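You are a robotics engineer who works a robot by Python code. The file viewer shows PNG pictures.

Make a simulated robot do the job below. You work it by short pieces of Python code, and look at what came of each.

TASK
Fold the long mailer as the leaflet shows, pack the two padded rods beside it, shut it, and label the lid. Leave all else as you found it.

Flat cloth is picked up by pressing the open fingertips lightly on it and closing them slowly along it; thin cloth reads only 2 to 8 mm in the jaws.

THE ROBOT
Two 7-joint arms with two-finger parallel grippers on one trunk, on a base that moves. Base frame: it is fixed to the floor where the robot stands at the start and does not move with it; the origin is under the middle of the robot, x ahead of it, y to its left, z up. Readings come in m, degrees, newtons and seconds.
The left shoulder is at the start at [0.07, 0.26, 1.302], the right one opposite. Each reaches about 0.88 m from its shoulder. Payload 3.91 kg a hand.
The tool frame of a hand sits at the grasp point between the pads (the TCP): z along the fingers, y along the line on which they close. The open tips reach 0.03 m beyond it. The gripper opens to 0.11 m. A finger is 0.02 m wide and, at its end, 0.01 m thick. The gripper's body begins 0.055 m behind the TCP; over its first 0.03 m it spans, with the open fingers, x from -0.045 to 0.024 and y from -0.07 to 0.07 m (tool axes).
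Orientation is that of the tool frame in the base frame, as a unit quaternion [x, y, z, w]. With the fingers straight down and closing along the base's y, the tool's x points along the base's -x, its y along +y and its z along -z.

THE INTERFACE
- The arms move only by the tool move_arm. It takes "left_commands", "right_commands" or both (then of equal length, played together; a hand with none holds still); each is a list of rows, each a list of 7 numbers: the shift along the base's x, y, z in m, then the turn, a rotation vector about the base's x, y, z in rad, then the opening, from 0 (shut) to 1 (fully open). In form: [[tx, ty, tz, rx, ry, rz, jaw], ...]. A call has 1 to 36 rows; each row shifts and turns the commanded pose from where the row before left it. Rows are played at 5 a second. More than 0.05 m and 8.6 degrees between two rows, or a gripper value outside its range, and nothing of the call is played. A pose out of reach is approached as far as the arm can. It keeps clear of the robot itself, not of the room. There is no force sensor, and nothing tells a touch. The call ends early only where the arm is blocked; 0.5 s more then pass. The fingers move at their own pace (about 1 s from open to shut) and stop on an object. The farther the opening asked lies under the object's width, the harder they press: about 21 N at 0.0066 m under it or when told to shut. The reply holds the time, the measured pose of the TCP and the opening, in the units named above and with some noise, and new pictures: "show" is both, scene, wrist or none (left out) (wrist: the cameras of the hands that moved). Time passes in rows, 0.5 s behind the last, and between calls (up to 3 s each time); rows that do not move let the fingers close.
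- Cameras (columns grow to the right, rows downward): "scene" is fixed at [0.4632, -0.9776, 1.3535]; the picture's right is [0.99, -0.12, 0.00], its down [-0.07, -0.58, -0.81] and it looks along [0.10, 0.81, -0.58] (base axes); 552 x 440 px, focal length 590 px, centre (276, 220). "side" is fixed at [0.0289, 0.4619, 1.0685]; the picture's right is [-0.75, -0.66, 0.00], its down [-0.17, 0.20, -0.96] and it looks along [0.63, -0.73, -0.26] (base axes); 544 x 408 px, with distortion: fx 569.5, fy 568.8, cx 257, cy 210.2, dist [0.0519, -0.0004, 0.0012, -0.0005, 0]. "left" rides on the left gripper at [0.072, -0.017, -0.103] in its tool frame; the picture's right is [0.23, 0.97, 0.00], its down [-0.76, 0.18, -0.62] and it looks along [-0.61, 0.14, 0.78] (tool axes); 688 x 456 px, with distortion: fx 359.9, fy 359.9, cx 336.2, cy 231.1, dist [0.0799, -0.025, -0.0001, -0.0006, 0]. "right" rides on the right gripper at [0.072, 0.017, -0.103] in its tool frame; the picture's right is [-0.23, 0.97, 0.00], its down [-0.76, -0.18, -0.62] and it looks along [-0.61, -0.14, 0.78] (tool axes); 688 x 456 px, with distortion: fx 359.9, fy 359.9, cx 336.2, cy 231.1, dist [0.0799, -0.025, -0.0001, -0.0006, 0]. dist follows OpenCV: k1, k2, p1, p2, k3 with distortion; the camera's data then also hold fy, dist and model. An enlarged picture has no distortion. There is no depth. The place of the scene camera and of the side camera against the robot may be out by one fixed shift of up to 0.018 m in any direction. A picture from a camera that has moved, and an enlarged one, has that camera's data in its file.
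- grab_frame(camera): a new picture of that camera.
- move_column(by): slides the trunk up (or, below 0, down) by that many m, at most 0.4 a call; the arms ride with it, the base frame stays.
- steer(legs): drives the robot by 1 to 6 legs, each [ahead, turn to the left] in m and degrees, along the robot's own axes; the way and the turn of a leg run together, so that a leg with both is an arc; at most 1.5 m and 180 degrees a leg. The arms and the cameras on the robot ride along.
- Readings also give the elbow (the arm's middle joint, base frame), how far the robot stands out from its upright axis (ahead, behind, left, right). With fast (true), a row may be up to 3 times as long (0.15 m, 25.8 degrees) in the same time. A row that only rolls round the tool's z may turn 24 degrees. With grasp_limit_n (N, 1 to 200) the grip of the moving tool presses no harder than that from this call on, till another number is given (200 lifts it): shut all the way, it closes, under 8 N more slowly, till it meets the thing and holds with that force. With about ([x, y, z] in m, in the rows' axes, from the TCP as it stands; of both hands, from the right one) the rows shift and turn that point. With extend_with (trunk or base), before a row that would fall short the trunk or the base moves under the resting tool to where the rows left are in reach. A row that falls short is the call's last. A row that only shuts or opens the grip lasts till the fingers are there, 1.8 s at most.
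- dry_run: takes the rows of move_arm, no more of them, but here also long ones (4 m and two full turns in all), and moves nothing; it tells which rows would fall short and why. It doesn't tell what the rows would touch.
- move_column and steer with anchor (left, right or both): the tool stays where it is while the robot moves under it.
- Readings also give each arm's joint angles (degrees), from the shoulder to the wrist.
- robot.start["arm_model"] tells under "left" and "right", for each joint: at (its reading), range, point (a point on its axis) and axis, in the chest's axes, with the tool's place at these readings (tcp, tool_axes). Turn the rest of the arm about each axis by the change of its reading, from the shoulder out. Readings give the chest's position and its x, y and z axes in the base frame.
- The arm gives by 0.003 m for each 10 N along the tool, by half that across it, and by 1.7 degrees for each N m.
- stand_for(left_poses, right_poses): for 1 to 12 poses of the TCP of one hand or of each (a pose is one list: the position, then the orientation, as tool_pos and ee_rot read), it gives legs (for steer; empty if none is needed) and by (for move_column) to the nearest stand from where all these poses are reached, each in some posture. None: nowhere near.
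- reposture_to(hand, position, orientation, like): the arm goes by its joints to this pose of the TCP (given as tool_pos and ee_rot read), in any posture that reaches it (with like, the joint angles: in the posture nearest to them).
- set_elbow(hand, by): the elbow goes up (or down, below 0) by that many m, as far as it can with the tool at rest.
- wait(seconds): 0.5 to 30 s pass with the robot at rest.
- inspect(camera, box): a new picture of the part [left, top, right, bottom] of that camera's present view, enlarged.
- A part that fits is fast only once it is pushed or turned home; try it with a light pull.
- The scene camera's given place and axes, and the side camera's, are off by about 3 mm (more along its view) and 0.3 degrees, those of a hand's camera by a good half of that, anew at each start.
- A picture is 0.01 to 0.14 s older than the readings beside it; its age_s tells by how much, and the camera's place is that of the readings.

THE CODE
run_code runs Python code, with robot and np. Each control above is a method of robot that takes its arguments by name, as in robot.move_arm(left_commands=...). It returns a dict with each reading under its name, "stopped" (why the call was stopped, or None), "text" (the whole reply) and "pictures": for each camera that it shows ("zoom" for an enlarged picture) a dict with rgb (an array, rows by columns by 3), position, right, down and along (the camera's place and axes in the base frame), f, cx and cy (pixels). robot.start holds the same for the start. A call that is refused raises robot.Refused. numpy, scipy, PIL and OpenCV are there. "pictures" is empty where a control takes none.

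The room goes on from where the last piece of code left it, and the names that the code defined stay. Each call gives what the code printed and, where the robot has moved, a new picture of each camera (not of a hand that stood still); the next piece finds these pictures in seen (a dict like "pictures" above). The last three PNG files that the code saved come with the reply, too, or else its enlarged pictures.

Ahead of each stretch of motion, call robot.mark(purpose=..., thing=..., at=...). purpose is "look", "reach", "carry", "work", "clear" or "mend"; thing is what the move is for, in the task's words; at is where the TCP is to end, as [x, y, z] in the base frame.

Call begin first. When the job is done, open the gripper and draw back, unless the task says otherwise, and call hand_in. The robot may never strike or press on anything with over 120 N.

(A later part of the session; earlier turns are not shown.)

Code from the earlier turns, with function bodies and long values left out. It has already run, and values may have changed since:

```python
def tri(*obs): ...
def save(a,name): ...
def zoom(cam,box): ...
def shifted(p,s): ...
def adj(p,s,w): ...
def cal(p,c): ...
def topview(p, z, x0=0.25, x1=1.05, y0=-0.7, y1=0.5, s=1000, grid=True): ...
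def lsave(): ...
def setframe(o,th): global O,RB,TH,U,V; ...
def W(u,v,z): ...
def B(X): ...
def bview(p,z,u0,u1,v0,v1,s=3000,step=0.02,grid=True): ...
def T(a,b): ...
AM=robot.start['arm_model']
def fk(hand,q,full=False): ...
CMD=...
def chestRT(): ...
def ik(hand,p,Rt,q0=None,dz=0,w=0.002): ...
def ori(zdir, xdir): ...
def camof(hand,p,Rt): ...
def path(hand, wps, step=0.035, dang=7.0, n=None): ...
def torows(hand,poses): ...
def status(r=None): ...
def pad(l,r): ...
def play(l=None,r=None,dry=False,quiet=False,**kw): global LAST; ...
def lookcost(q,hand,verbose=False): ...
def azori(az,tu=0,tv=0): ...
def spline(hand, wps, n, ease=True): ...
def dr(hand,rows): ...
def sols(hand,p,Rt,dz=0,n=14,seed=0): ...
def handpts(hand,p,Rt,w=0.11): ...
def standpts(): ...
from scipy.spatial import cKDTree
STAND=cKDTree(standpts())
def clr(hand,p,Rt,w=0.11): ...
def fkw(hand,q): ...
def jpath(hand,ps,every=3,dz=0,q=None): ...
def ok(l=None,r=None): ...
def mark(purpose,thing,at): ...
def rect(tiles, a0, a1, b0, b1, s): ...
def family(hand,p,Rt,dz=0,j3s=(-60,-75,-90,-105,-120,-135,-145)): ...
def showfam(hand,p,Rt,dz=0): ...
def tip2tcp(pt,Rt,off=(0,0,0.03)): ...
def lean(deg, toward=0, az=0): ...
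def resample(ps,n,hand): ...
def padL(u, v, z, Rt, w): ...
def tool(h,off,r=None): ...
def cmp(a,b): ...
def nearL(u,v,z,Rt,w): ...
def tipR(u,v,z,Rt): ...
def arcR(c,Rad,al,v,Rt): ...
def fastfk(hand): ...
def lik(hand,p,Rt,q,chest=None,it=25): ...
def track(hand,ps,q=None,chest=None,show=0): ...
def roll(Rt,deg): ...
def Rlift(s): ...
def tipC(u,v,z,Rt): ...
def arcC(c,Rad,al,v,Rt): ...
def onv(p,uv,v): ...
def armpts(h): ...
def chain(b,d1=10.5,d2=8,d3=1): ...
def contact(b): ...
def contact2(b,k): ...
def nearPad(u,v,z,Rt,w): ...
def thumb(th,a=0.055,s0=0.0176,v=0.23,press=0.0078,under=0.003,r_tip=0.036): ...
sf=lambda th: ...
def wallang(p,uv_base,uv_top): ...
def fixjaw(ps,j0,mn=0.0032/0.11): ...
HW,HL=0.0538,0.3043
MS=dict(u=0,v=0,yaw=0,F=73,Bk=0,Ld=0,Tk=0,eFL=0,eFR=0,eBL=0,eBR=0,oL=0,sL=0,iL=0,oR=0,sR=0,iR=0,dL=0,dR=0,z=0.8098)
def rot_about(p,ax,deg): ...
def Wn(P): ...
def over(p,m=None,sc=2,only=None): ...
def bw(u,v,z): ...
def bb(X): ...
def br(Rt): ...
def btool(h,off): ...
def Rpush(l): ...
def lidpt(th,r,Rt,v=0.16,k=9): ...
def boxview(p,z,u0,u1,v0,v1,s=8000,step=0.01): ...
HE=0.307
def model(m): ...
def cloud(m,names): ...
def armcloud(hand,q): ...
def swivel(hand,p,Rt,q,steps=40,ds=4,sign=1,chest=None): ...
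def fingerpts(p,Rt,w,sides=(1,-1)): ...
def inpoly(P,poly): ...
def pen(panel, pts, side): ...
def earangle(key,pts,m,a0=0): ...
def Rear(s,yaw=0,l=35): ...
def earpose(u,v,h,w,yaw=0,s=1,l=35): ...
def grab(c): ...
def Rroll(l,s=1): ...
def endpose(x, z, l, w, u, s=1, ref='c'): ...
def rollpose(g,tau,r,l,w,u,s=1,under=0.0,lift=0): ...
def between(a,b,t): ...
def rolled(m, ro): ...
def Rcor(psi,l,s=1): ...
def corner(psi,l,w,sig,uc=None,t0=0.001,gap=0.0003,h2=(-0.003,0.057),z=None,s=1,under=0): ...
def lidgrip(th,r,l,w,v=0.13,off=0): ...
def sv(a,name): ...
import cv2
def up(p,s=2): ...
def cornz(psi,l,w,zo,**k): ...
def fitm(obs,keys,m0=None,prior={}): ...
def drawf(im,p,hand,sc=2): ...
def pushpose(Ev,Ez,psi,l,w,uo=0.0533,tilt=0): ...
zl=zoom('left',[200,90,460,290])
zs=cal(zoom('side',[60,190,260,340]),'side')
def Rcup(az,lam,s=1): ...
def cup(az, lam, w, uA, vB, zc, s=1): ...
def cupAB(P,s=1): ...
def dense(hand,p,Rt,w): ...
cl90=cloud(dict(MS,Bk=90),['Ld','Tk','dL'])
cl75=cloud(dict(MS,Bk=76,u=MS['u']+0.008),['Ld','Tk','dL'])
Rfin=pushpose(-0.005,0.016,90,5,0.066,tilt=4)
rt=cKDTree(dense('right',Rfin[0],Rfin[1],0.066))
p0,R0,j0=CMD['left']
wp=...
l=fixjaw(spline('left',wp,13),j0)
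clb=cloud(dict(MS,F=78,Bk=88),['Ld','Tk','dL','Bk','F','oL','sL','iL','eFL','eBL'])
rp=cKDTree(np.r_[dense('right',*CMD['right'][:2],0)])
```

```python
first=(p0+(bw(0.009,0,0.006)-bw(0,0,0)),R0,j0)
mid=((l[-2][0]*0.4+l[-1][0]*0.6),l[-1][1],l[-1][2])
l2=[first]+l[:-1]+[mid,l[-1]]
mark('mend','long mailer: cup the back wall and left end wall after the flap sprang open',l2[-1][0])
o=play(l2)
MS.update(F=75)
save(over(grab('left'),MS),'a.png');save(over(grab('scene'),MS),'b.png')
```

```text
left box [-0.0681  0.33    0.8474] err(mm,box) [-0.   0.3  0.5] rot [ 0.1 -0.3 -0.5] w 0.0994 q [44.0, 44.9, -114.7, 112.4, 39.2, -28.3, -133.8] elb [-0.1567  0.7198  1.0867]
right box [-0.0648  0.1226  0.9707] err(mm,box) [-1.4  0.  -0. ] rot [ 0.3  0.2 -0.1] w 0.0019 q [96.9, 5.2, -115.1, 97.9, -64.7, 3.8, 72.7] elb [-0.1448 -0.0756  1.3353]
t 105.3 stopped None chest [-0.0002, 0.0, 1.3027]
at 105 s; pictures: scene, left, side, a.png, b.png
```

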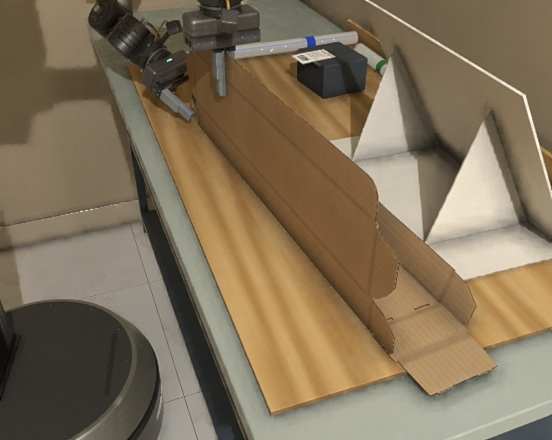

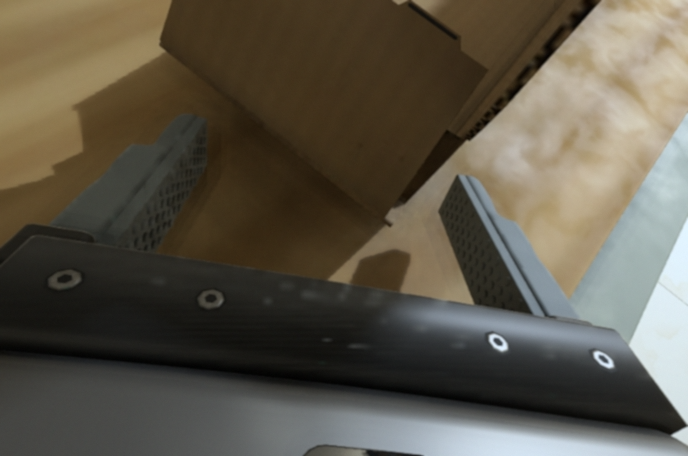

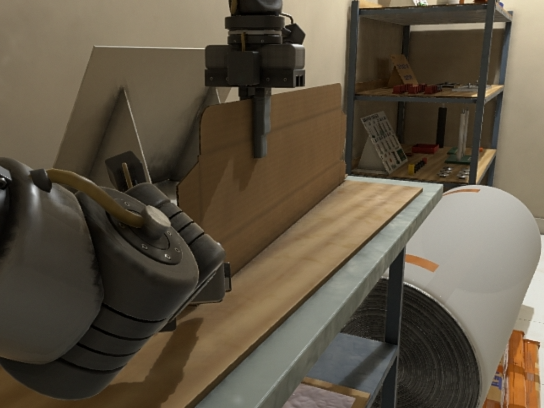

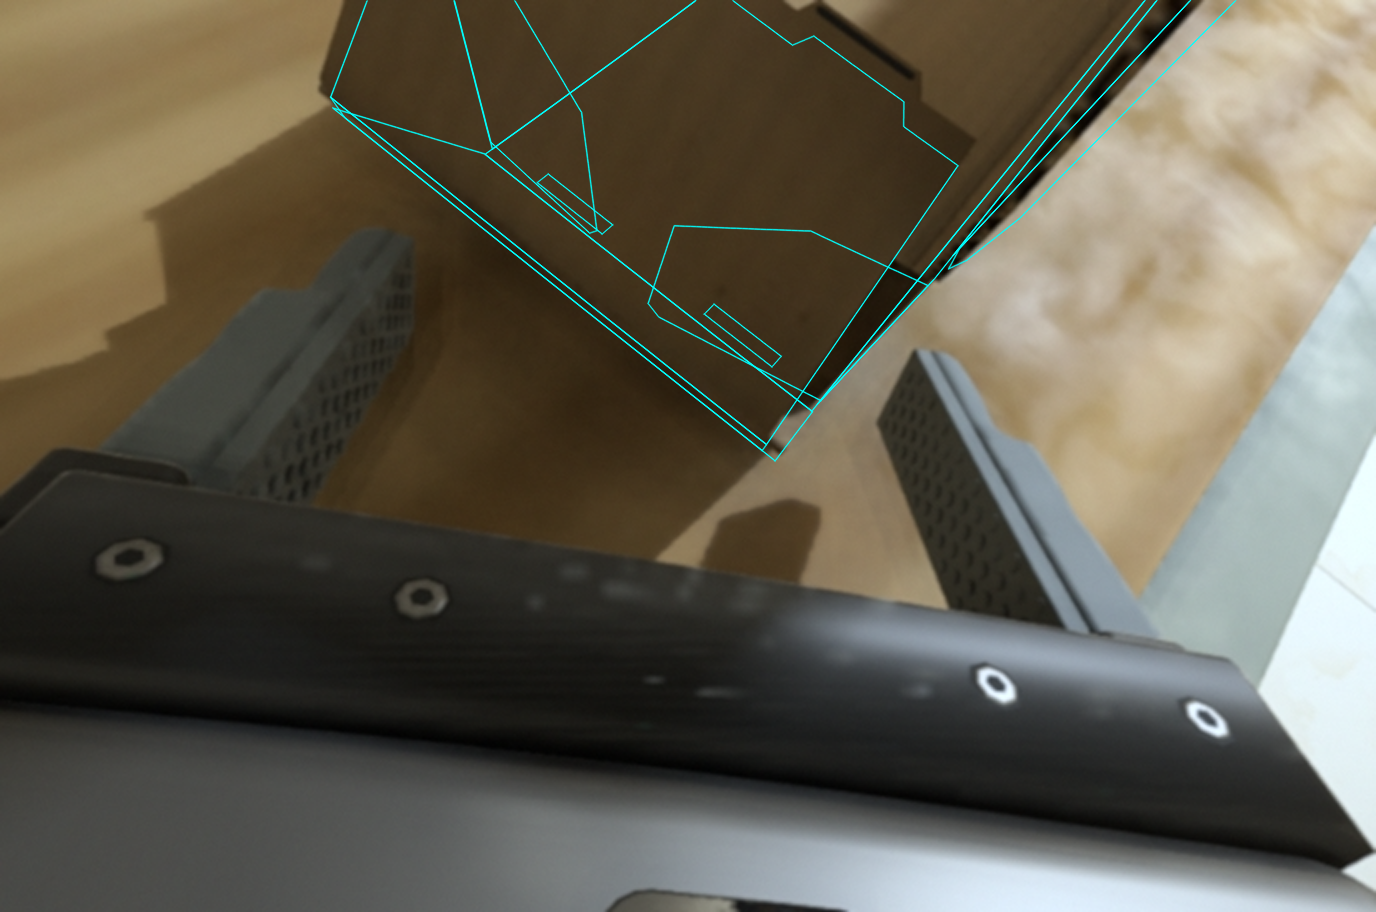

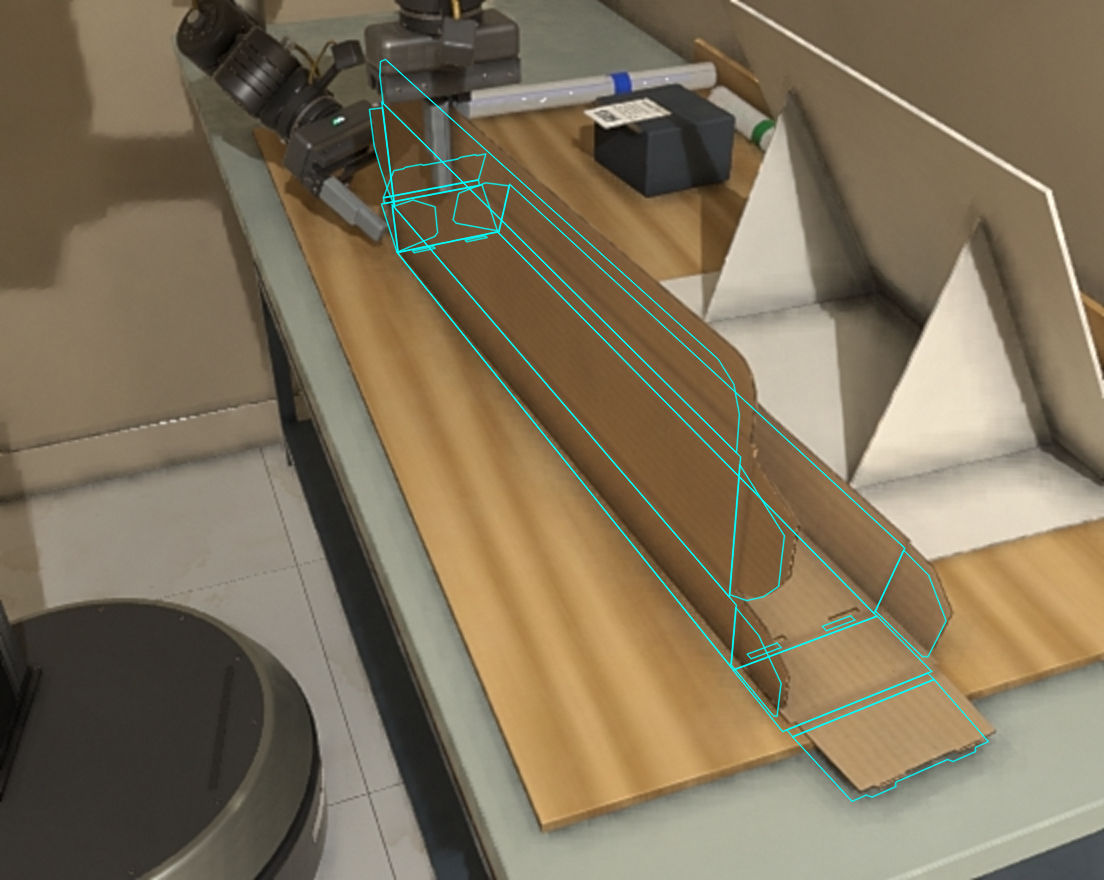

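```python
zc=cal(zoom('scene',[350,240,530,400]),'scene');pl=grab('left');pr=grab('right')
save(zc['rgb'],'a.png');save(over(pr,MS),'b.png')
```

```text
at 105 s; pictures: a.png, b.png
```

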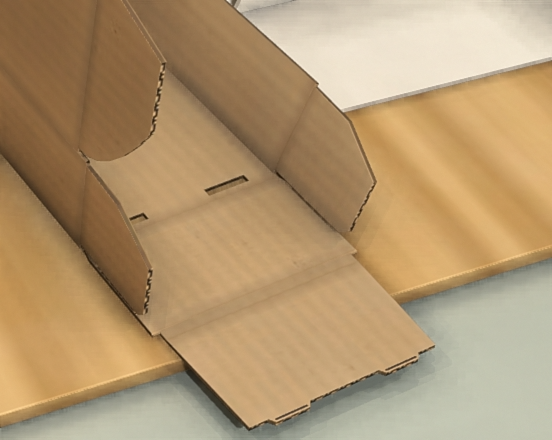

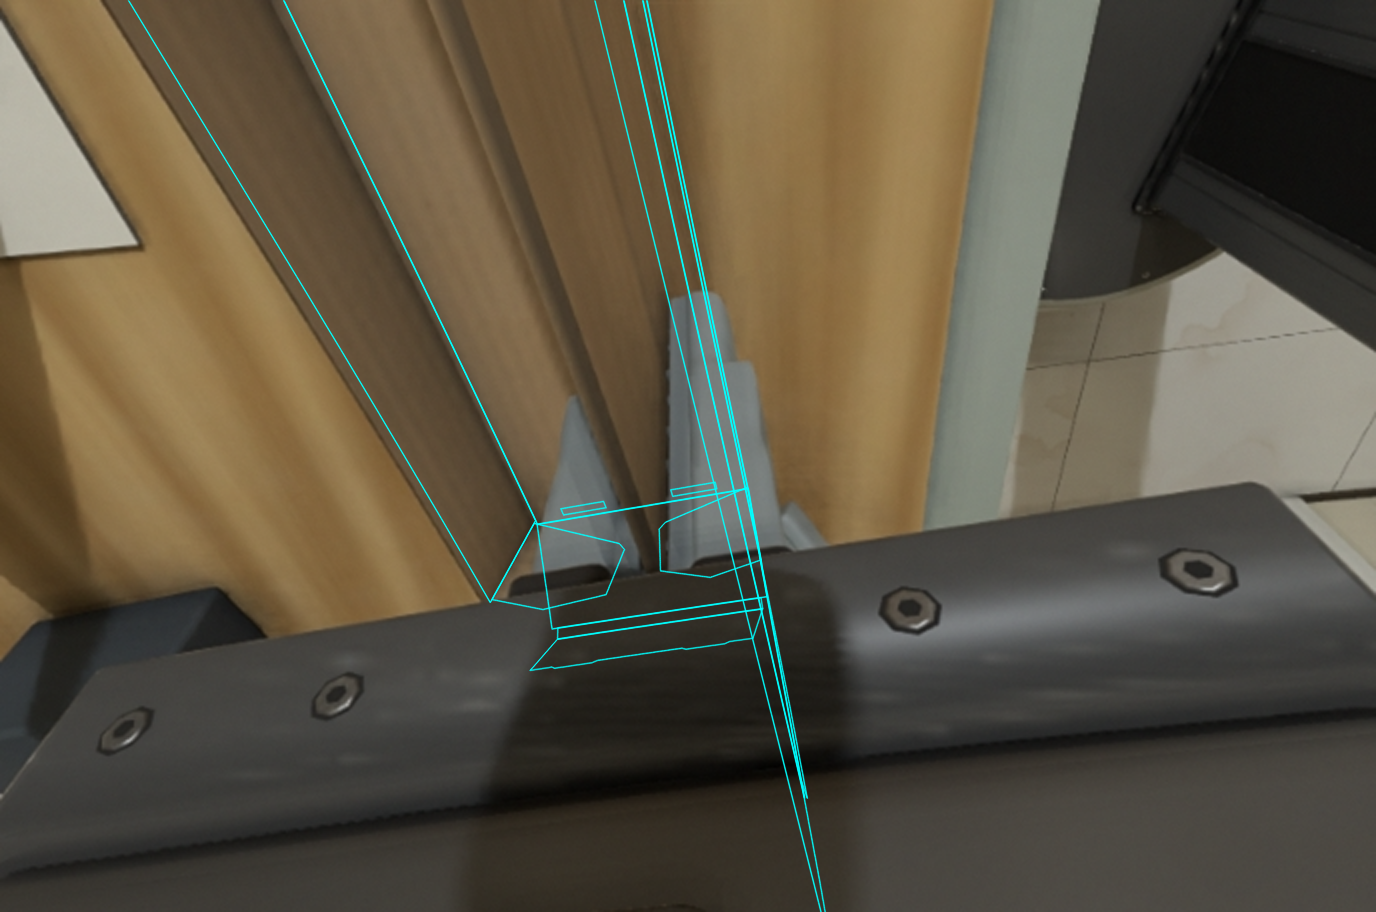

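```python
t=0.0013
obs=[(zc,(205,189),'slotR1',0,t),(zc,(244,175),'slotR1',1,t),(zc,(249,181),'slotR1',2,t),(zc,(209,196),'slotR1',3,t),(zc,(435,346),'iR',2,t),(zc,(247,425),'iR',11,t),(zc,(318,83),'F',1),(zc,(88,166),'Bk',0),
(pl,(487,70),'iL',11),(pl,(391,224),'oL',3),(pl,(160,44),'oL',2),(pl,(460,138),'Bk',3)]
r_=fitm(obs,['u','v','z','yaw','roll','pitch','F','Bk','oL','iL'],dict(MS,roll=0,pitch=0),prior=dict(z=0.5,roll=0.5,pitch=0.5))
MS.update(u=r_['u'],v=r_['v'],yaw=r_['yaw'],oL=r_['oL'],iL=r_['iL'])
print(cupAB(CMD['left']),np.round(btool('right',[0,0,0.03]),4))
def rv(u,v,z,w,l=0,toward=180):
    Rt=br(lean(l,toward,270));return (tip2tcp(bw(u,v,0.8098+z),Rt),Rt,w/0.11)
vp=HE-0.078
wp=[rv(-0.066,0.149,0.17,0.045),rv(-0.066,0.155,0.215,0.045),rv(0.0,0.185,0.228,0.045),rv(0.058,0.218,0.17,0.045),rv(0.069,vp,0.075,0.045),rv(0.067,vp,0.022,0.045)]
r0=path('right',[(None,None,0.02/0.11,1),rv(-0.06,0.149,0.137,0.045)+(1,)])
sv_=list(CMD['right']);CMD['right']=list(r0[-1]);r=r0+spline('right',wp,11);CMD['right']=list(r[-1]);r+=path('right',[rv(0.058,vp,0.021,0.012)+(2,),rv(HW,vp,0.0205,0.0)+(2,),(None,None,0,1)]);CMD['right']=sv_
LA=cup(122,62,0.1,-0.0565,0.040,0.031)
l=path('left',[LA+(1,)])
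r=[tuple(CMD['right'])]*0+r
clb=cloud(dict(MS,F=75,Bk=79,u=MS['u']+0.005),['Ld','Tk','dL','Bk','F','oL','sL','iL','eFL','eBL']);lp=cKDTree(dense('left',*LA[:2],0))
for P in r: print(np.round(bb(P[0])-[0,0,0.8398],3),round(P[2]*0.11,3),'box f/b',round(clb.query(fingerpts(P[0],P[1],P[2]*0.11))[0].min(),3),round(clb.query(dense('right',P[0],P[1],0))[0].min(),3),'L',round(lp.query(dense('right',P[0],P[1],0))[0].min(),3))
print(ok(l,r));print(track('right',r,show=3)[:3])
```

```text
{'u': 0.0066, 'v': -0.0161, 'z': 0.8098, 'yaw': 6.5513, 'roll': -0.5237, 'pitch': 0.1615, 'F': 73.2897, 'Bk': 88.8134, 'oL': 47.4081, 'iL': 51.9203} res [0.5 0.6 0.3 0.5 0.7 1.6 0.2 0.9 0.3 0.5 0.4 0.5]
[-0.0613 -0.0073  0.031   0.024   0.0449  0.031 ] [-0.0552  0.1461  0.9407]
[-0.054  0.146  0.131] 0.02 box f/b 0.001 0.018 L 0.199
[-0.06   0.149  0.137] 0.045 box f/b 0.001 0.023 L 0.197
[-0.066  0.149  0.172] 0.045 box f/b 0.002 0.058 L 0.21
[-0.066  0.154  0.211] 0.045 box f/b 0.012 0.097 L 0.225
[-0.049  0.164  0.223] 0.045 box f/b 0.026 0.109 L 0.223
[-0.01   0.18   0.228] 0.045 box f/b 0.057 0.114 L 0.213
[0.02  0.195 0.221] 0.045 box f/b 0.08 0.113 L 0.201
[0.046 0.21  0.194] 0.045 box f/b 0.097 0.103 L 0.18
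[0.059 0.219 0.164] 0.045 box f/b 0.105 0.092 L 0.162
[0.065 0.225 0.13 ] 0.045 box f/b 0.082 0.084 L 0.146
[0.069 0.228 0.093] 0.045 box f/b 0.047 0.081 L 0.136
[0.069 0.229 0.058] 0.045 box f/b 0.02 0.068 L 0.134
[0.067 0.229 0.022] 0.045 box f/b 0.017 0.042 L 0.13
[0.062 0.229 0.021] 0.029 box f/b 0.005 0.042 L 0.128
[0.058 0.229 0.021] 0.012 box f/b 0.001 0.041 L 0.125
[0.056 0.229 0.021] 0.006 box f/b 0.001 0.041 L 0.124
[0.054 0.229 0.02 ] 0.0 box f/b 0.001 0.041 L 0.123
[0.054 0.229 0.02 ] 0.0 box f/b 0.001 0.041 L 0.123
18 rows: right hand would fall short: row 13 (row 13: joint 2 at its end (1 is at the shoulder); short by 0.012 m and 0.0 degrees; another posture of the arm reaches the last pose; with extend_with the robot looks for a place from which the rows are in reach)
False
1 [  97.    5. -115.   98.  -65.    4.   72.] 0.0 elb [-0.14 -0.08  1.34] stand 0.16
4 [ 105.    6. -110.  105.  -69.   10.   78.] 0.0 elb [-0.16 -0.08  1.39] stand 0.175
7 [ 105.   -6. -113.   78.  -69.   20.   65.] 0.0 elb [-0.14  0.    1.39] stand 0.104
10 [  94.  -18. -123.   53.  -64.   23.   56.] 0.0 elb [-0.14  0.08  1.31] stand 0.083
13 [  79.  -21. -129.   39.  -63.   22.   48.] 0.0364 elb [-0.15  0.09  1.22] stand 0.101
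16 [  76.  -21. -116.   35.  -67.    9.   41.] 0.0021 elb [-0.15  0.1   1.21] stand 0.11
18 [  76.  -21. -116.   34.  -68.   10.   41.] 0.0001 elb [-0.16  0.1   1.21] stand 0.111
(np.float64(0.036424260730263246), np.float64(1.5808589436278417), np.float64(15.988741344098734))
at 105 s; pictures: scene, side
```

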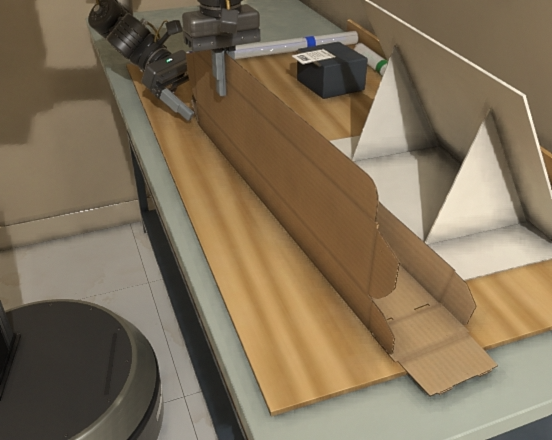

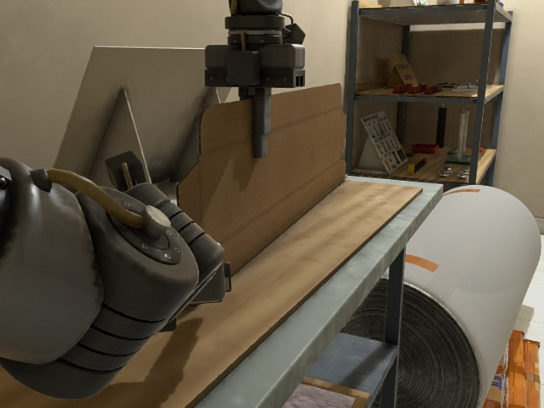

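```python
def Rtk(tau,l,phi,s=1):
    z=np.array([-np.tan(np.radians(l)),s*np.sin(np.radians(tau)),-np.cos(np.radians(tau))])
    return br(roll(ori(z,[0,-s,0]),s*phi))
def dvec(Rt,off): return bb(bw(0,0,0)+Rt.apply(off))
def tuck(tau,l,phi,w,Ev=None,Ez=None,ov=None,oz=None,uo=0.0551,s=1):
    # outer pad touches u=uo (at its tip); either the inner finger's outboard tip corner (Ev,Ez) or the outer tip centre (ov,oz) is given
    Rt=Rtk(tau,l,phi,s);k=1 if dvec(Rt,[0,1,0])[0]<0 else -1
    E=dvec(Rt,[-0.009,k*w/2,0.03]);oc=dvec(Rt,[0,-k*w/2,0.03]);ou=min(dvec(Rt,[x,-k*w/2,0.03])[0] for x in(-0.009,0.009))
    v=s*(HE+Ev)-E[1] if Ev is not None else s*(HE+ov)-oc[1];z=Ez-E[2] if Ez is not None else oz-oc[2]
    return (bw(uo-ou,v,0.8098+z),Rt,w/0.11)
def tinfo(P,s=1):
    p,Rt,j=P;w=j*0.11;k=1 if dvec(Rt,[0,1,0])[0]<0 else -1;f=lambda o:np.round((bb(p+Rt.apply(o))-[0,s*HE,0.8098])*[1,s,1]*1000).astype(int)
    return 'E',f([-0.009,k*w/2,0.03]),'low',f([0.009,k*w/2,0.03]),'out',f([-0.009,-k*w/2,0.03]),f([0.009,-k*w/2,0.03])
cl90=cloud(dict(MS,Bk=90),['Ld','Tk','dL']);P1=cup(122,62,0.046,-0.0551,0.0013,0.031);lp=cKDTree(dense('left',*P1[:2],0))
cands=[tuck(30,0,0,0.0026,ov=-0.10,oz=0.037),tuck(30,12,18,0.078,ov=-0.10,oz=0.039),tuck(30,12,18,0.078,Ev=-0.038,oz=0.039),tuck(28,8,8,0.07,Ev=-0.03,Ez=0.045),tuck(25,4,0,0.066,Ev=-0.005,Ez=0.022),tuck(25,4,0,0.066,Ev=-0.003,Ez=0.014)]
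q=np.array([85,-5,-118,70,-62,10,60.])
for P in cands:
    q,e=lik('right',P[0],P[1],q,it=80);D=dense('right',*P[:2],0)
    print(*tinfo(P),'| q',np.round(q),round(e,4),'lid',round(cl90.query(D)[0].min(),3),'L',round(lp.query(D)[0].min(),3),'stand',round(STAND.query(D)[0].min(),3),'minz',round(D[:,2].min()-0.8098,3))
```

```text
E [ 52 -92  42] low [  52 -108   33] out [ 55 -92  42] [  55 -108   33] | q [  78.    1. -113.   54.  -44.   27.   42.] 0.0 lid 0.038 L 0.174 stand 0.069 minz 0.095
E [ -7 -72  72] low [-14 -86  65] out [ 62 -93  42] [  55 -107   36] | q [  78.   -7. -114.   41.  -59.   40.   58.] 0.0001 lid 0.023 L 0.152 stand 0.046 minz 0.09
E [ -7 -38  72] low [-14 -53  65] out [ 62 -59  42] [ 55 -74  36] | q [  78.  -10. -114.   40.  -59.   39.   60.] 0.0 lid 0.023 L 0.121 stand 0.05 minz 0.09
E [ -9 -30  45] low [-13 -46  37] out [ 59 -39  30] [ 55 -54  22] | q [  76.   -8. -112.   47.  -53.   30.   53.] 0.0 lid 0.016 L 0.111 stand 0.071 minz 0.081
E [-10  -5  22] low [-11 -21  14] out [56 -5 17] [ 55 -21   9] | q [  75.  -10. -114.   51.  -49.   21.   50.] 0.0001 lid 0.012 L 0.08 stand 0.1 minz 0.076
E [-10  -3  14] low [-11 -19   6] out [56 -3  9] [ 55 -19   1] | q [  74.  -11. -114.   50.  -48.   22.   49.] 0.0 lid 0.012 L 0.077 stand 0.102 minz 0.068
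at 105 s; pictures: none, as the robot has not moved
```

```python
def rv(u,v,z,w,tau=0):
    Rt=Rtk(tau,0,0);return (tip2tcp(bw(u,v,0.8098+z),Rt),Rt,w/0.11)
vp=HE-0.10
wp=[rv(-0.066,0.15,0.17,0.045,3),rv(-0.066,0.158,0.216,0.045,8),rv(0.0,0.178,0.228,0.045,14),rv(0.055,0.19,0.17,0.045,23),rv(0.070,vp-0.016,0.075,0.045,30),rv(0.069,vp,0.0375,0.045,30)]
r0=path('right',[(None,None,0.02/0.11,1),rv(-0.06,0.148,0.137,0.045)+(1,)])
sv_=list(CMD['right']);CMD['right']=list(r0[-1]);r=r0+spline('right',wp,11);CMD['right']=list(r[-1]);r+=path('right',[rv(0.059,vp,0.037,0.012,30)+(2,),rv(HW,vp,0.0365,0.0,30)+(2,),(None,None,0,1)]);CMD['right']=sv_
LA=cup(122,62,0.1,-0.0565,0.039,0.031)
l=path('left',[LA+(2,)])
r=[tuple(CMD['right'])]+r
for P in r: print(np.round(bb(P[0]+P[1].apply([0,0,0.03]))-[0,0,0.8098],3),round(P[2]*0.11,3),'box f/b',round(clb.query(fingerpts(P[0],P[1],P[2]*0.11))[0].min(),3),round(clb.query(dense('right',P[0],P[1],0))[0].min(),3),'stand',round(STAND.query(dense('right',P[0],P[1],0))[0].min(),3))
print(ok(l,r));print(track('right',r,show=3)[:3])
```

```text
[-0.054  0.146  0.131] 0.0 box f/b 0.009 0.018 stand 0.159
[-0.054  0.146  0.131] 0.02 box f/b 0.001 0.018 stand 0.159
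[-0.06   0.148  0.137] 0.045 box f/b 0.001 0.023 stand 0.165
[-0.066  0.15   0.17 ] 0.045 box f/b 0.001 0.055 stand 0.171
[-0.067  0.155  0.208] 0.045 box f/b 0.008 0.091 stand 0.173
[-0.054  0.164  0.222] 0.045 box f/b 0.022 0.102 stand 0.164
[-0.015  0.174  0.227] 0.045 box f/b 0.051 0.106 stand 0.127
[0.016 0.182 0.223] 0.045 box f/b 0.075 0.104 stand 0.097
[0.041 0.188 0.197] 0.045 box f/b 0.092 0.091 stand 0.066
[0.056 0.19  0.166] 0.045 box f/b 0.101 0.082 stand 0.05
[0.063 0.19  0.135] 0.045 box f/b 0.081 0.08 stand 0.045
[0.068 0.19  0.101] 0.045 box f/b 0.049 0.077 stand 0.054
[0.07  0.192 0.068] 0.045 box f/b 0.024 0.073 stand 0.053
[0.069 0.207 0.037] 0.045 box f/b 0.019 0.048 stand 0.054
[0.064 0.207 0.037] 0.029 box f/b 0.006 0.048 stand 0.059
[0.059 0.207 0.037] 0.012 box f/b 0.0 0.048 stand 0.064
[0.056 0.207 0.037] 0.006 box f/b 0.001 0.047 stand 0.066
[0.054 0.207 0.036] 0.0 box f/b 0.004 0.047 stand 0.069
[0.054 0.207 0.036] 0.0 box f/b 0.004 0.047 stand 0.069
19 rows: every row is in reach
True
1 [  97.    5. -115.   98.  -65.    4.   72.] 0.0 elb [-0.14 -0.08  1.34] stand 0.16
4 [ 100.    8. -112.  104.  -65.    6.   75.] 0.0 elb [-0.15 -0.1   1.36] stand 0.172
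7 [ 103.    9. -107.   93.  -62.   18.   67.] 0.0 elb [-0.16 -0.1   1.38] stand 0.128
10 [  93.    4. -111.   69.  -53.   26.   52.] 0.0 elb [-0.14 -0.07  1.32] stand 0.05
13 [  82.    1. -115.   53.  -44.   31.   43.] 0.0 elb [-0.14 -0.05  1.23] stand 0.054
16 [  78.   -0. -115.   52.  -43.   29.   43.] 0.0 elb [-0.15 -0.04  1.21] stand 0.064
19 [  78.    1. -115.   54.  -43.   27.   44.] 0.0 elb [-0.15 -0.05  1.21] stand 0.069
(np.float64(4.712717751092176e-05), np.float64(18.823381972379067), np.float64(10.383435562846799))
at 105 s; pictures: scene, side
```

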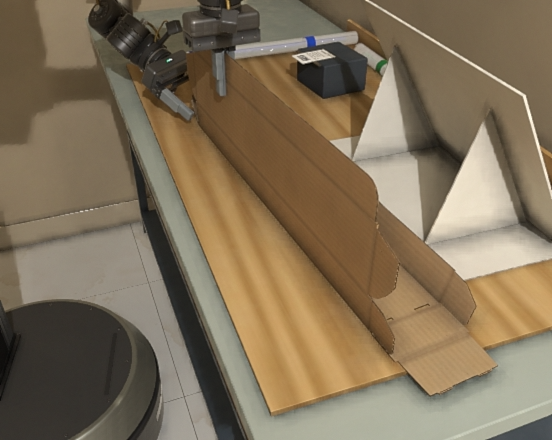

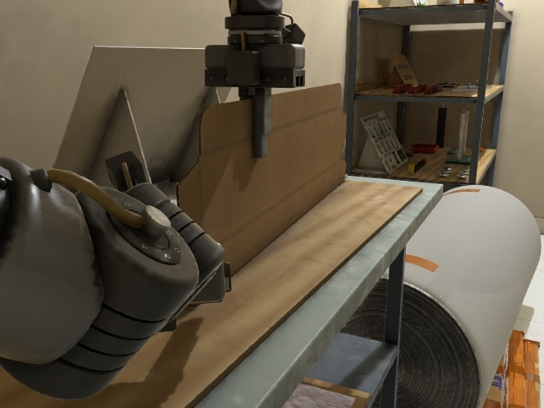

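```python
mark('reach','long mailer: front wall near the left end',r[-1][0])
o=play(l,r)
MS.update(F=90,Bk=87)
pl=grab('left');pr=grab('right');zc=cal(zoom('scene',[350,240,530,400]),'scene')
save(over(pl,MS),'a.png');save(over(pr,MS),'b.png');save(np.hstack([zc['rgb'],over(zc,MS,1)]),'c.png')
```

```text
left box [-0.0638  0.3231  0.8467] err(mm,box) [-0.8 -0.7 -0.2] rot [ 0.  -0.2 -0.4] w 0.1002 q [44.1, 44.0, -114.1, 111.9, 38.9, -29.3, -133.3] elb [-0.1522  0.7142  1.0841]
right box [0.0375 0.1803 0.8718] err(mm,box) [-0.7 -0.5 -0.5] rot [ 0.2 -0.1 -0.4] w 0.0021 q [78.1, 1.4, -113.9, 55.4, -43.0, 26.2, 43.8] elb [-0.1487 -0.0503  1.2105]
t 109.3 stopped None chest [0.0004, 0.0, 1.3021]
at 109 s; pictures: scene, right, left, side, a.png, b.png, c.png
```

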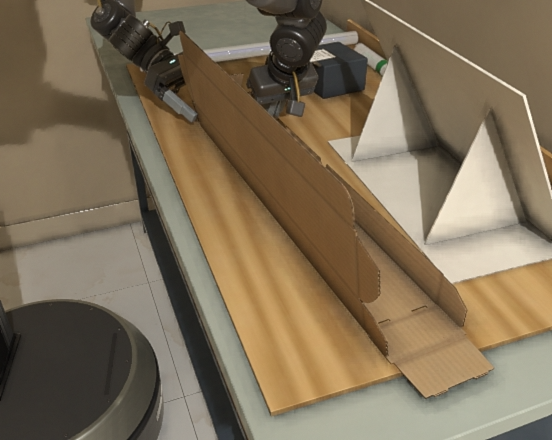

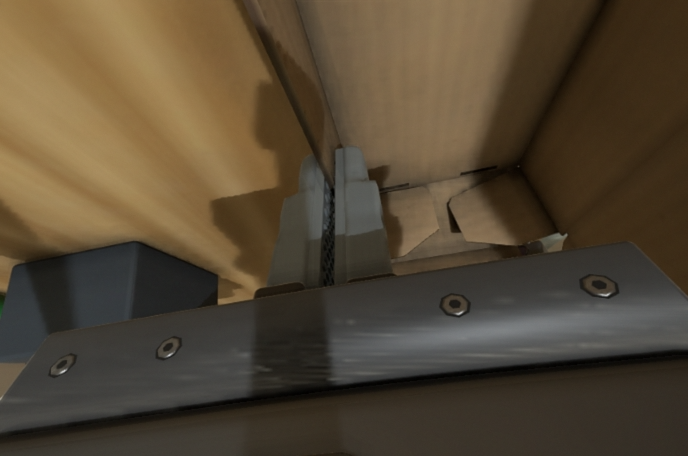

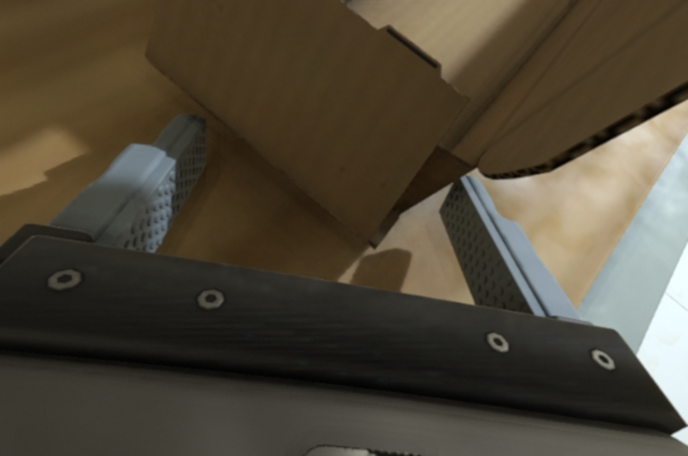

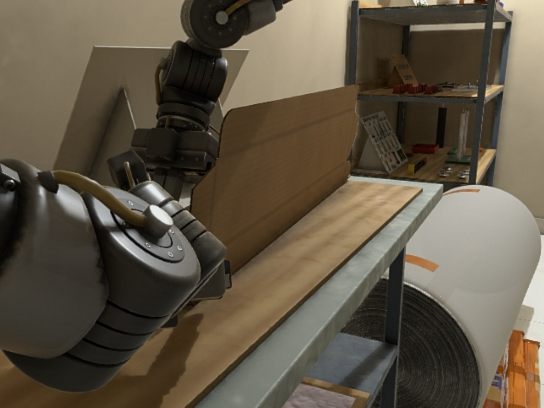

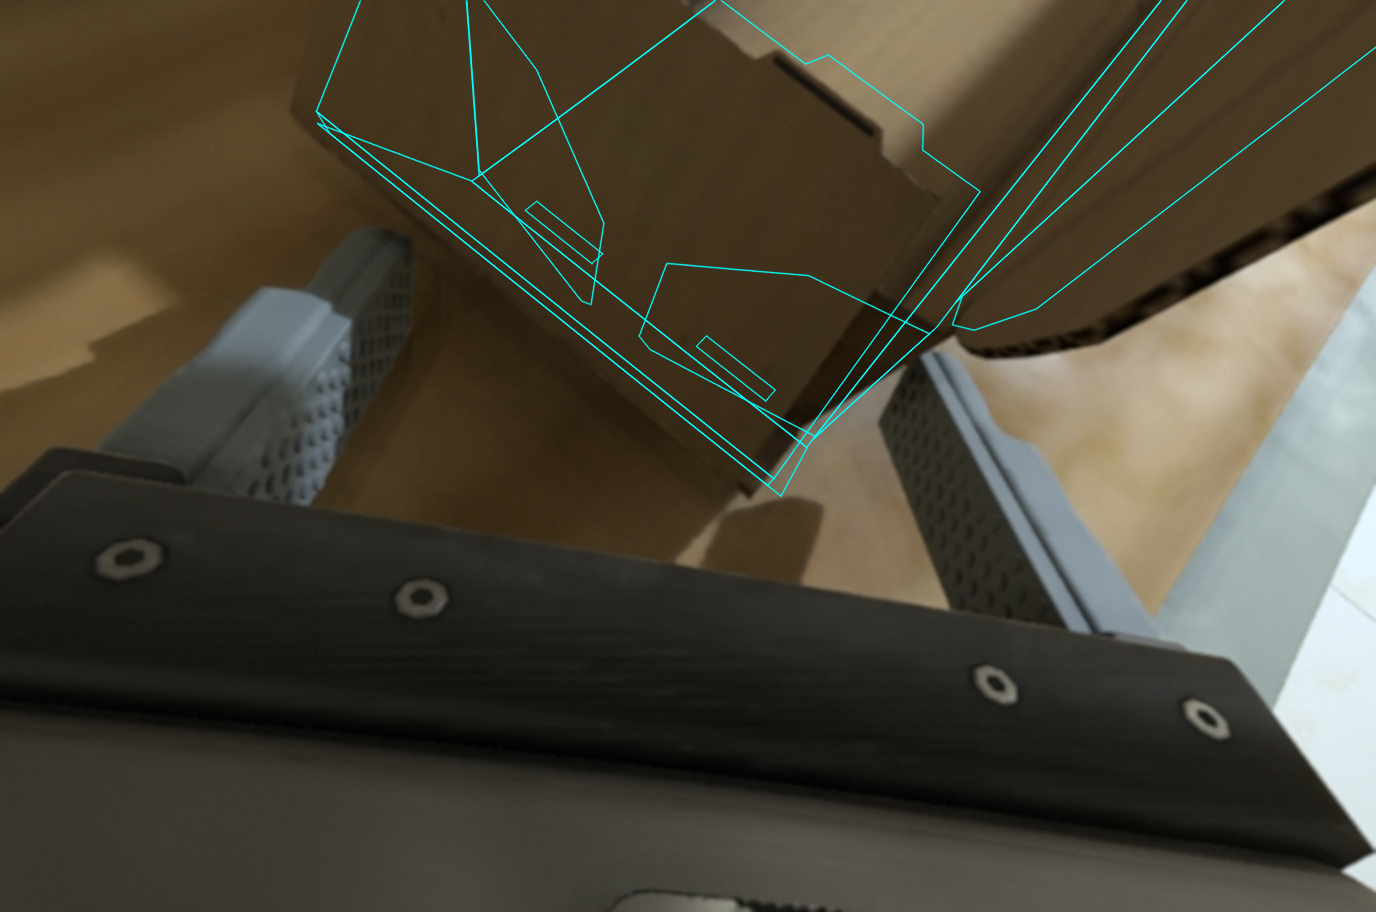

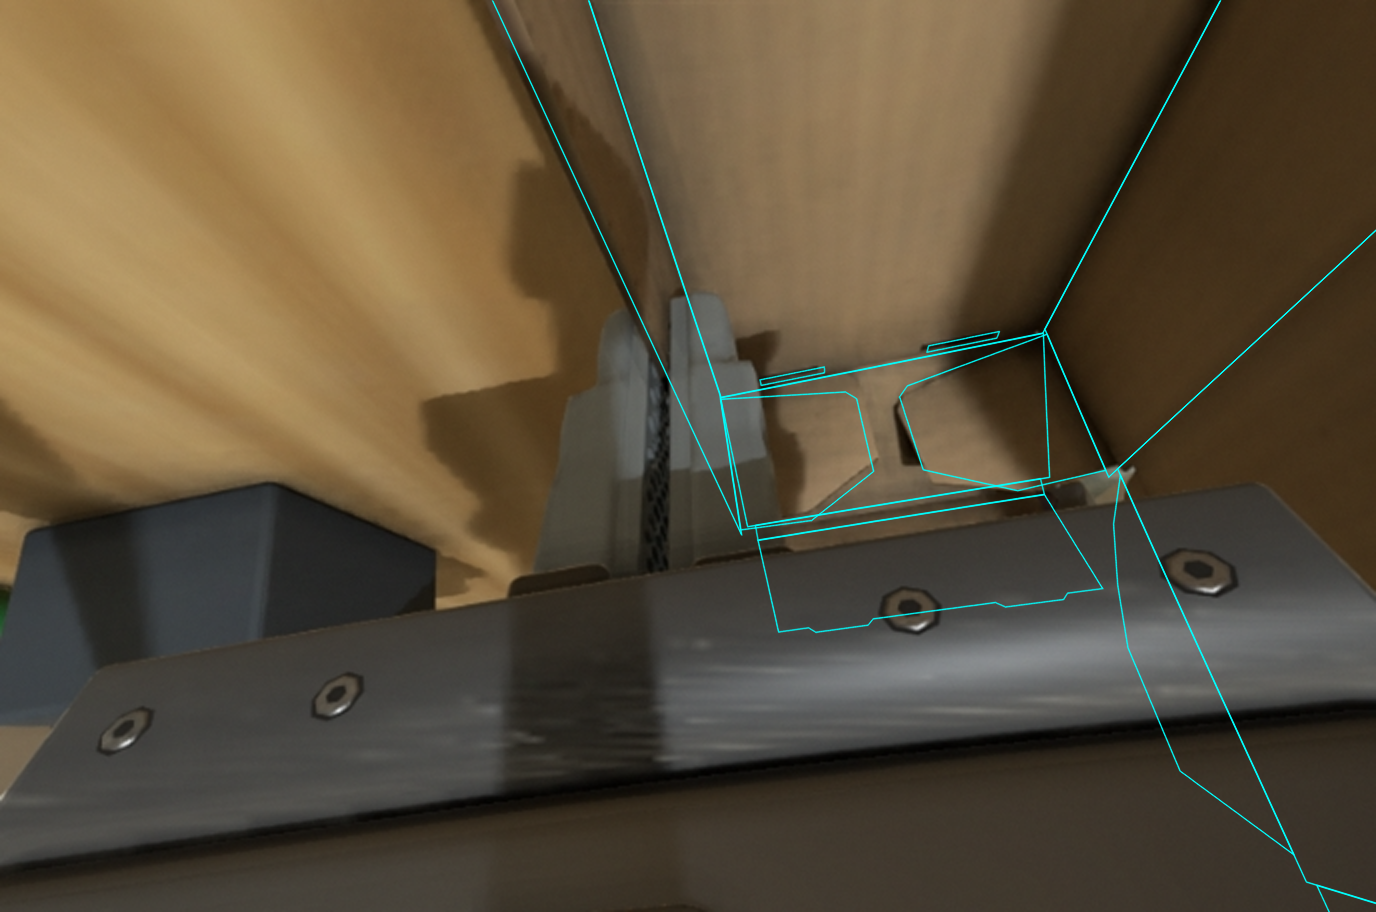

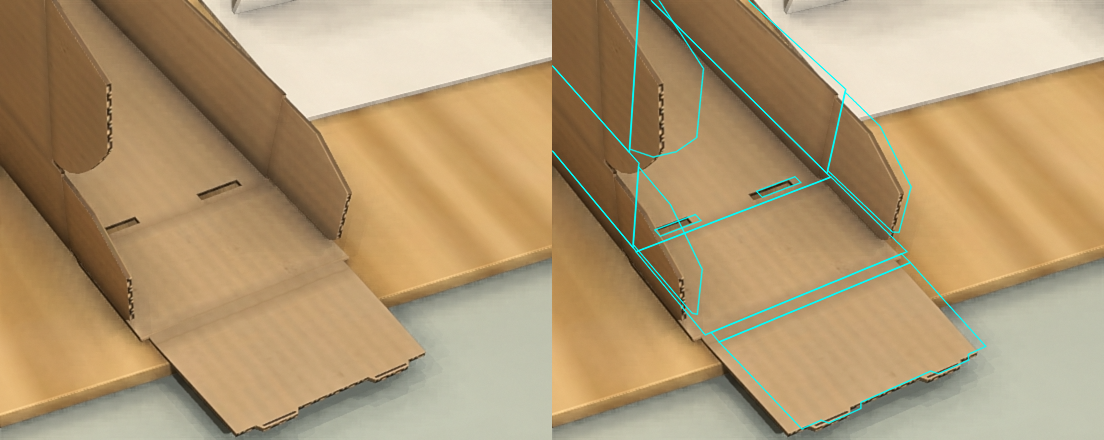

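```python
zr=zoom('right',[370,140,590,280]);zl=zoom('left',[340,110,520,260])
save(cv2.resize(zr['rgb'],None,fx=2,fy=2,interpolation=cv2.INTER_CUBIC),'a.png');save(cv2.resize(drawf(zl['rgb'].copy(),zl,'left',1),None,fx=2,fy=2,interpolation=cv2.INTER_CUBIC),'b.png')
```

```text
at 109 s; pictures: a.png, b.png
```

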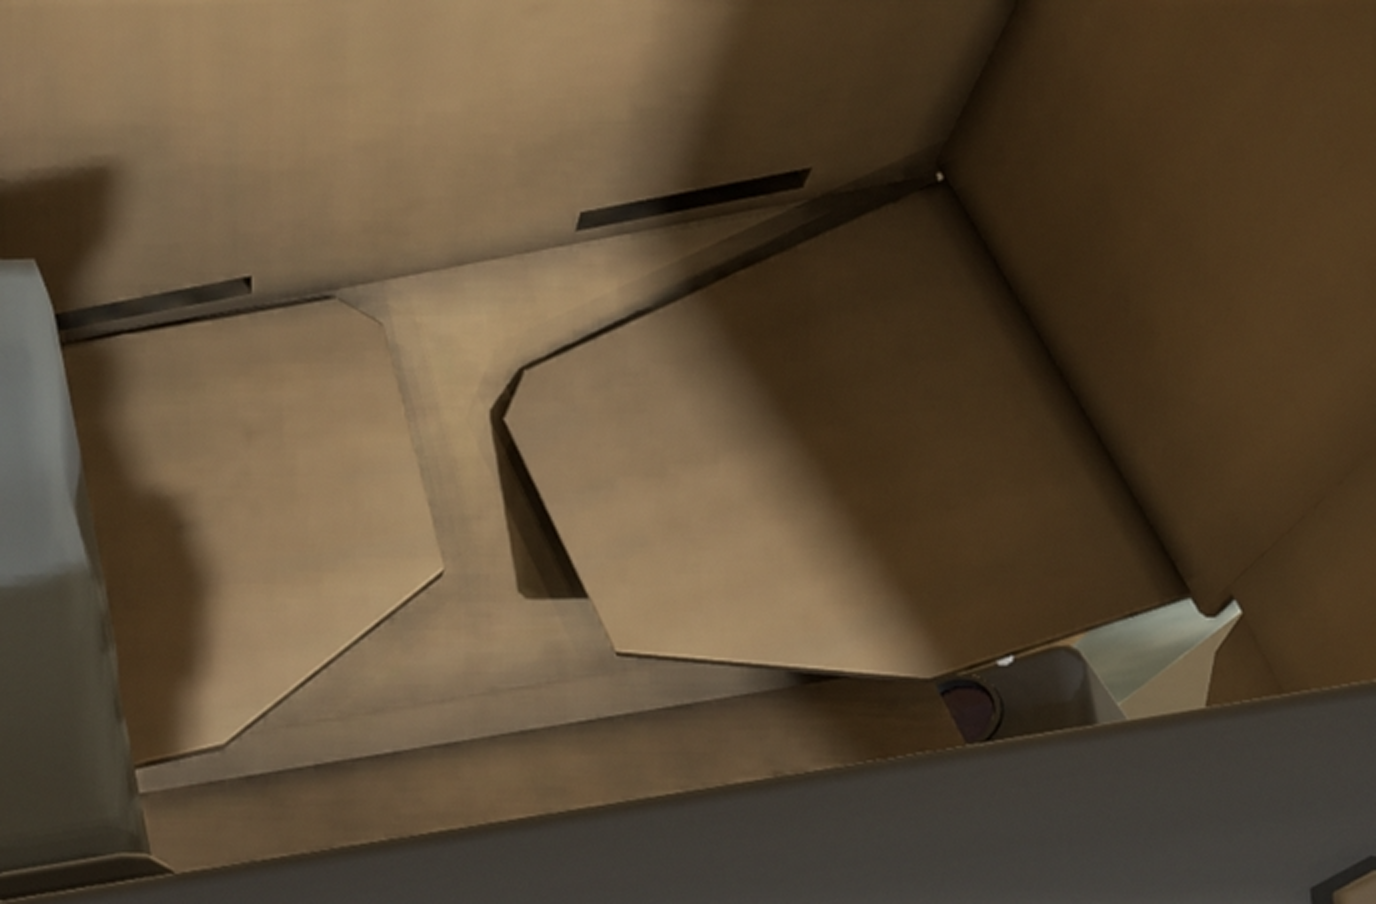

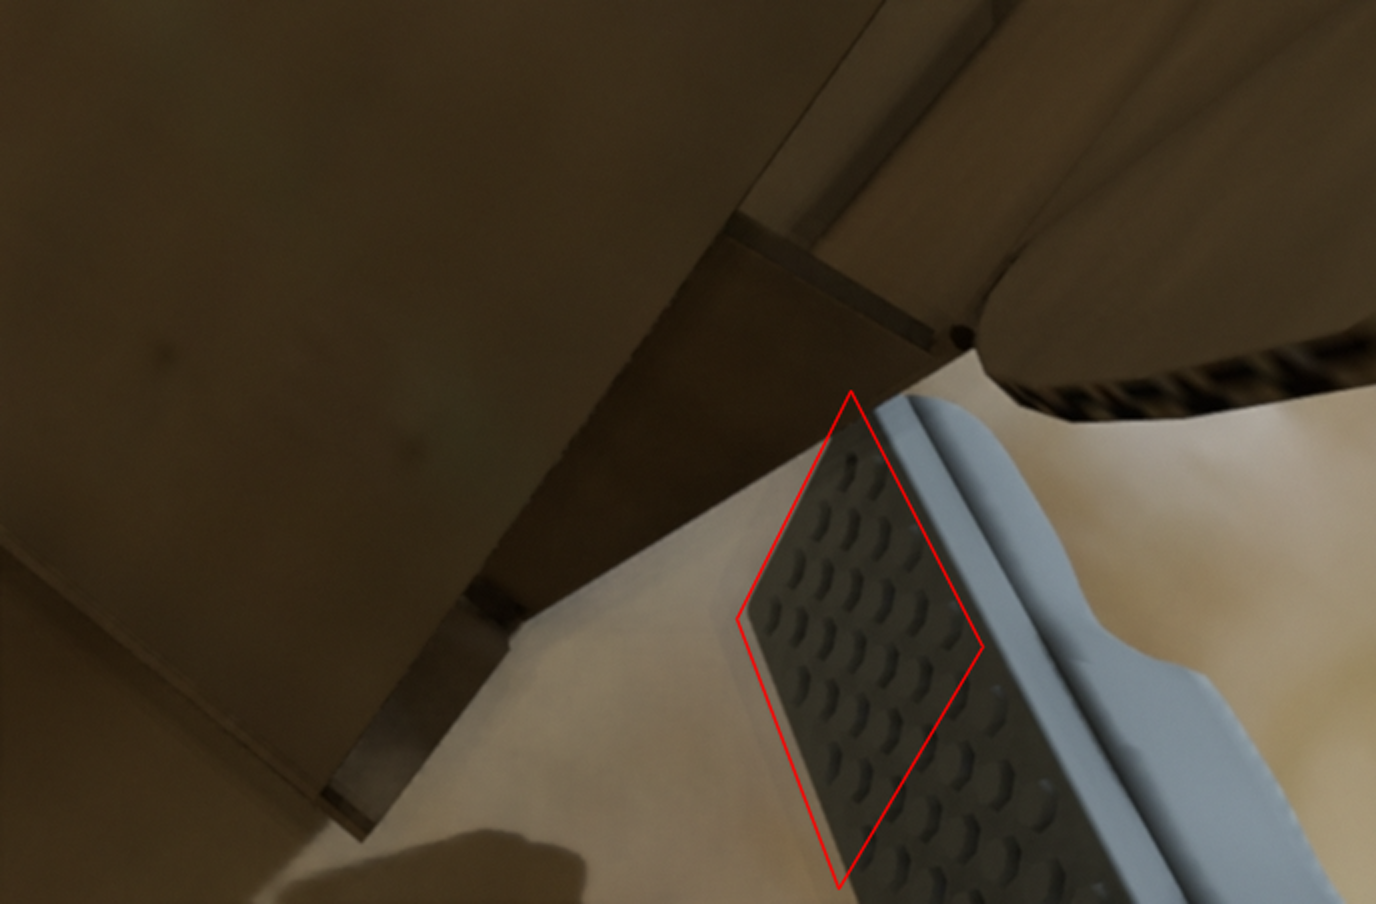

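```python
t=0.0013
obs=[(zc,(197,194),'slotR1',0,t),(zc,(237,180),'slotR1',1,t),(zc,(242,186),'slotR1',2,t),(zc,(201,201),'slotR1',3,t),(zc,(425,353),'iR',2,t),(zc,(235,433),'iR',11,t),(zc,(285,94),'F',1),(zc,(63,173),'Bk',0),
(zr,(290,106),'slotL-1',0,t),(zr,(406,84),'slotL-1',1,t),(zr,(288,116),'slotL-1',3,t),(zr,(126,138),'slotL1',0,t),(zr,(606,304),'Bk',3),
(zl,(184,416),'oL',3),(zl,(252,318),'oL',0),(zl,(480,170),'Bk',3),(pl,(146,56),'oL',2),(pl,(469,100),'iL',11)]
r_=fitm(obs,['u','v','z','yaw','roll','pitch','F','Bk','oL','iL'],dict(MS,roll=0,pitch=0),prior=dict(z=0.5,roll=0.5,pitch=0.5))
m=dict(MS,**r_);M_=model(m)
print('corner',np.round(bb(Wn(M_['bot'][2])[0])-[0,HE,0.8098],4),'back',np.round(bb(Wn(M_['bot'][3])[0])-[0,HE,0.8098],4))
print('A',np.round(btool('left',[0.009,0.05,0.03])-[0,HE,0.8098],4),np.round(btool('left',[0.009,-0.05,0.03])-[0,HE,0.8098],4),'right',np.round(btool('right',[0,0,0.03])-[0,HE,0.8098],4))
```

```text
{'u': 0.005, 'v': -0.019, 'z': 0.8108, 'yaw': 5.6276, 'roll': -0.1299, 'pitch': -0.1688, 'F': 90.7224, 'Bk': 80.0771, 'oL': 42.6374, 'iL': 51.3153} res [0.2 0.4 0.1 0.7 0.  0.6 0.3 0.4 0.7 1.4 0.8 1.1 1.  0.6 1.1 0.7 2.8 0.4]
corner [ 0.0568 -0.0036  0.0002] back [-0.0508 -0.0019 -0.    ]
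A [-0.0577 -0.0144  0.0307] [0.0274 0.0381 0.031 ] right [ 0.0532 -0.1004  0.0361]
at 109 s; pictures: none, as the robot has not moved
```

```python
MS.update(u=0.005,v=-0.019,yaw=5.63,F=90,Bk=89,oL=90,sL=30,iL=52,eFL=90,eBL=90)
print(cupAB(CMD['left']),np.round(bb(CMD['right'][0]+CMD['right'][1].apply([0,0,0.03]))-[0,HE,0.8098],4))
ws=np.linspace(0.1,0.046,8)[1:];vs=np.linspace(0.042,0.0,8)[1:];us=[-0.0575,-0.056,-0.0555,-0.0555,-0.055,-0.0545,-0.054]
l=[cup(122,62,w,u,v,0.031) for w,u,v in zip(ws,us,vs)]
for P in l: print(cupAB(P))
assert ok(l)
mark('work','long mailer: stand the back wall and the left end wall upright',l[-1][0])
o=play(l)
pl=grab('left');pr=grab('right');zr=zoom('right',[370,140,590,280])
save(over(pl,MS),'a.png');save(np.hstack([zr['rgb'],over(zr,MS,1)]),'b.png')
```

```text
[-0.0593 -0.0122  0.031   0.0246  0.0421  0.031 ] [ 0.0523 -0.0964  0.0365]
[-0.0575 -0.0129  0.031   0.0208  0.036   0.031 ]
[-0.056  -0.0148  0.031   0.0157  0.03    0.031 ]
[-0.0555 -0.0167  0.031   0.0097  0.024   0.031 ]
[-0.0555 -0.0186  0.031   0.0031  0.018   0.031 ]
[-0.055  -0.0206  0.031  -0.0029  0.012   0.031 ]
[-0.0545 -0.0225  0.031  -0.0089  0.006   0.031 ]
[-0.054  -0.0244  0.031  -0.015   0.      0.031 ]
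7 rows: every row is in reach
left box [-0.0785  0.297   0.8474] err(mm,box) [-1.5  1.6  0.5] rot [ 0.1 -0.2  0. ] w 0.0469 q [42.6, 40.5, -113.2, 112.2, 39.9, -32.1, -135.9] elb [-0.1573  0.6926  1.0653]
right box [0.0367 0.1776 0.8733] err(mm,box) [-1.4 -3.2  1. ] rot [ 0.1 -0.1 -0.2] w 0.0021 q [78.2, 1.5, -114.1, 55.2, -43.0, 26.7, 43.4] elb [-0.148  -0.0493  1.2122]
t 111.1 stopped None chest [0.0004, -0.0002, 1.3022]
at 111 s; pictures: scene, left, side, a.png, b.png
```

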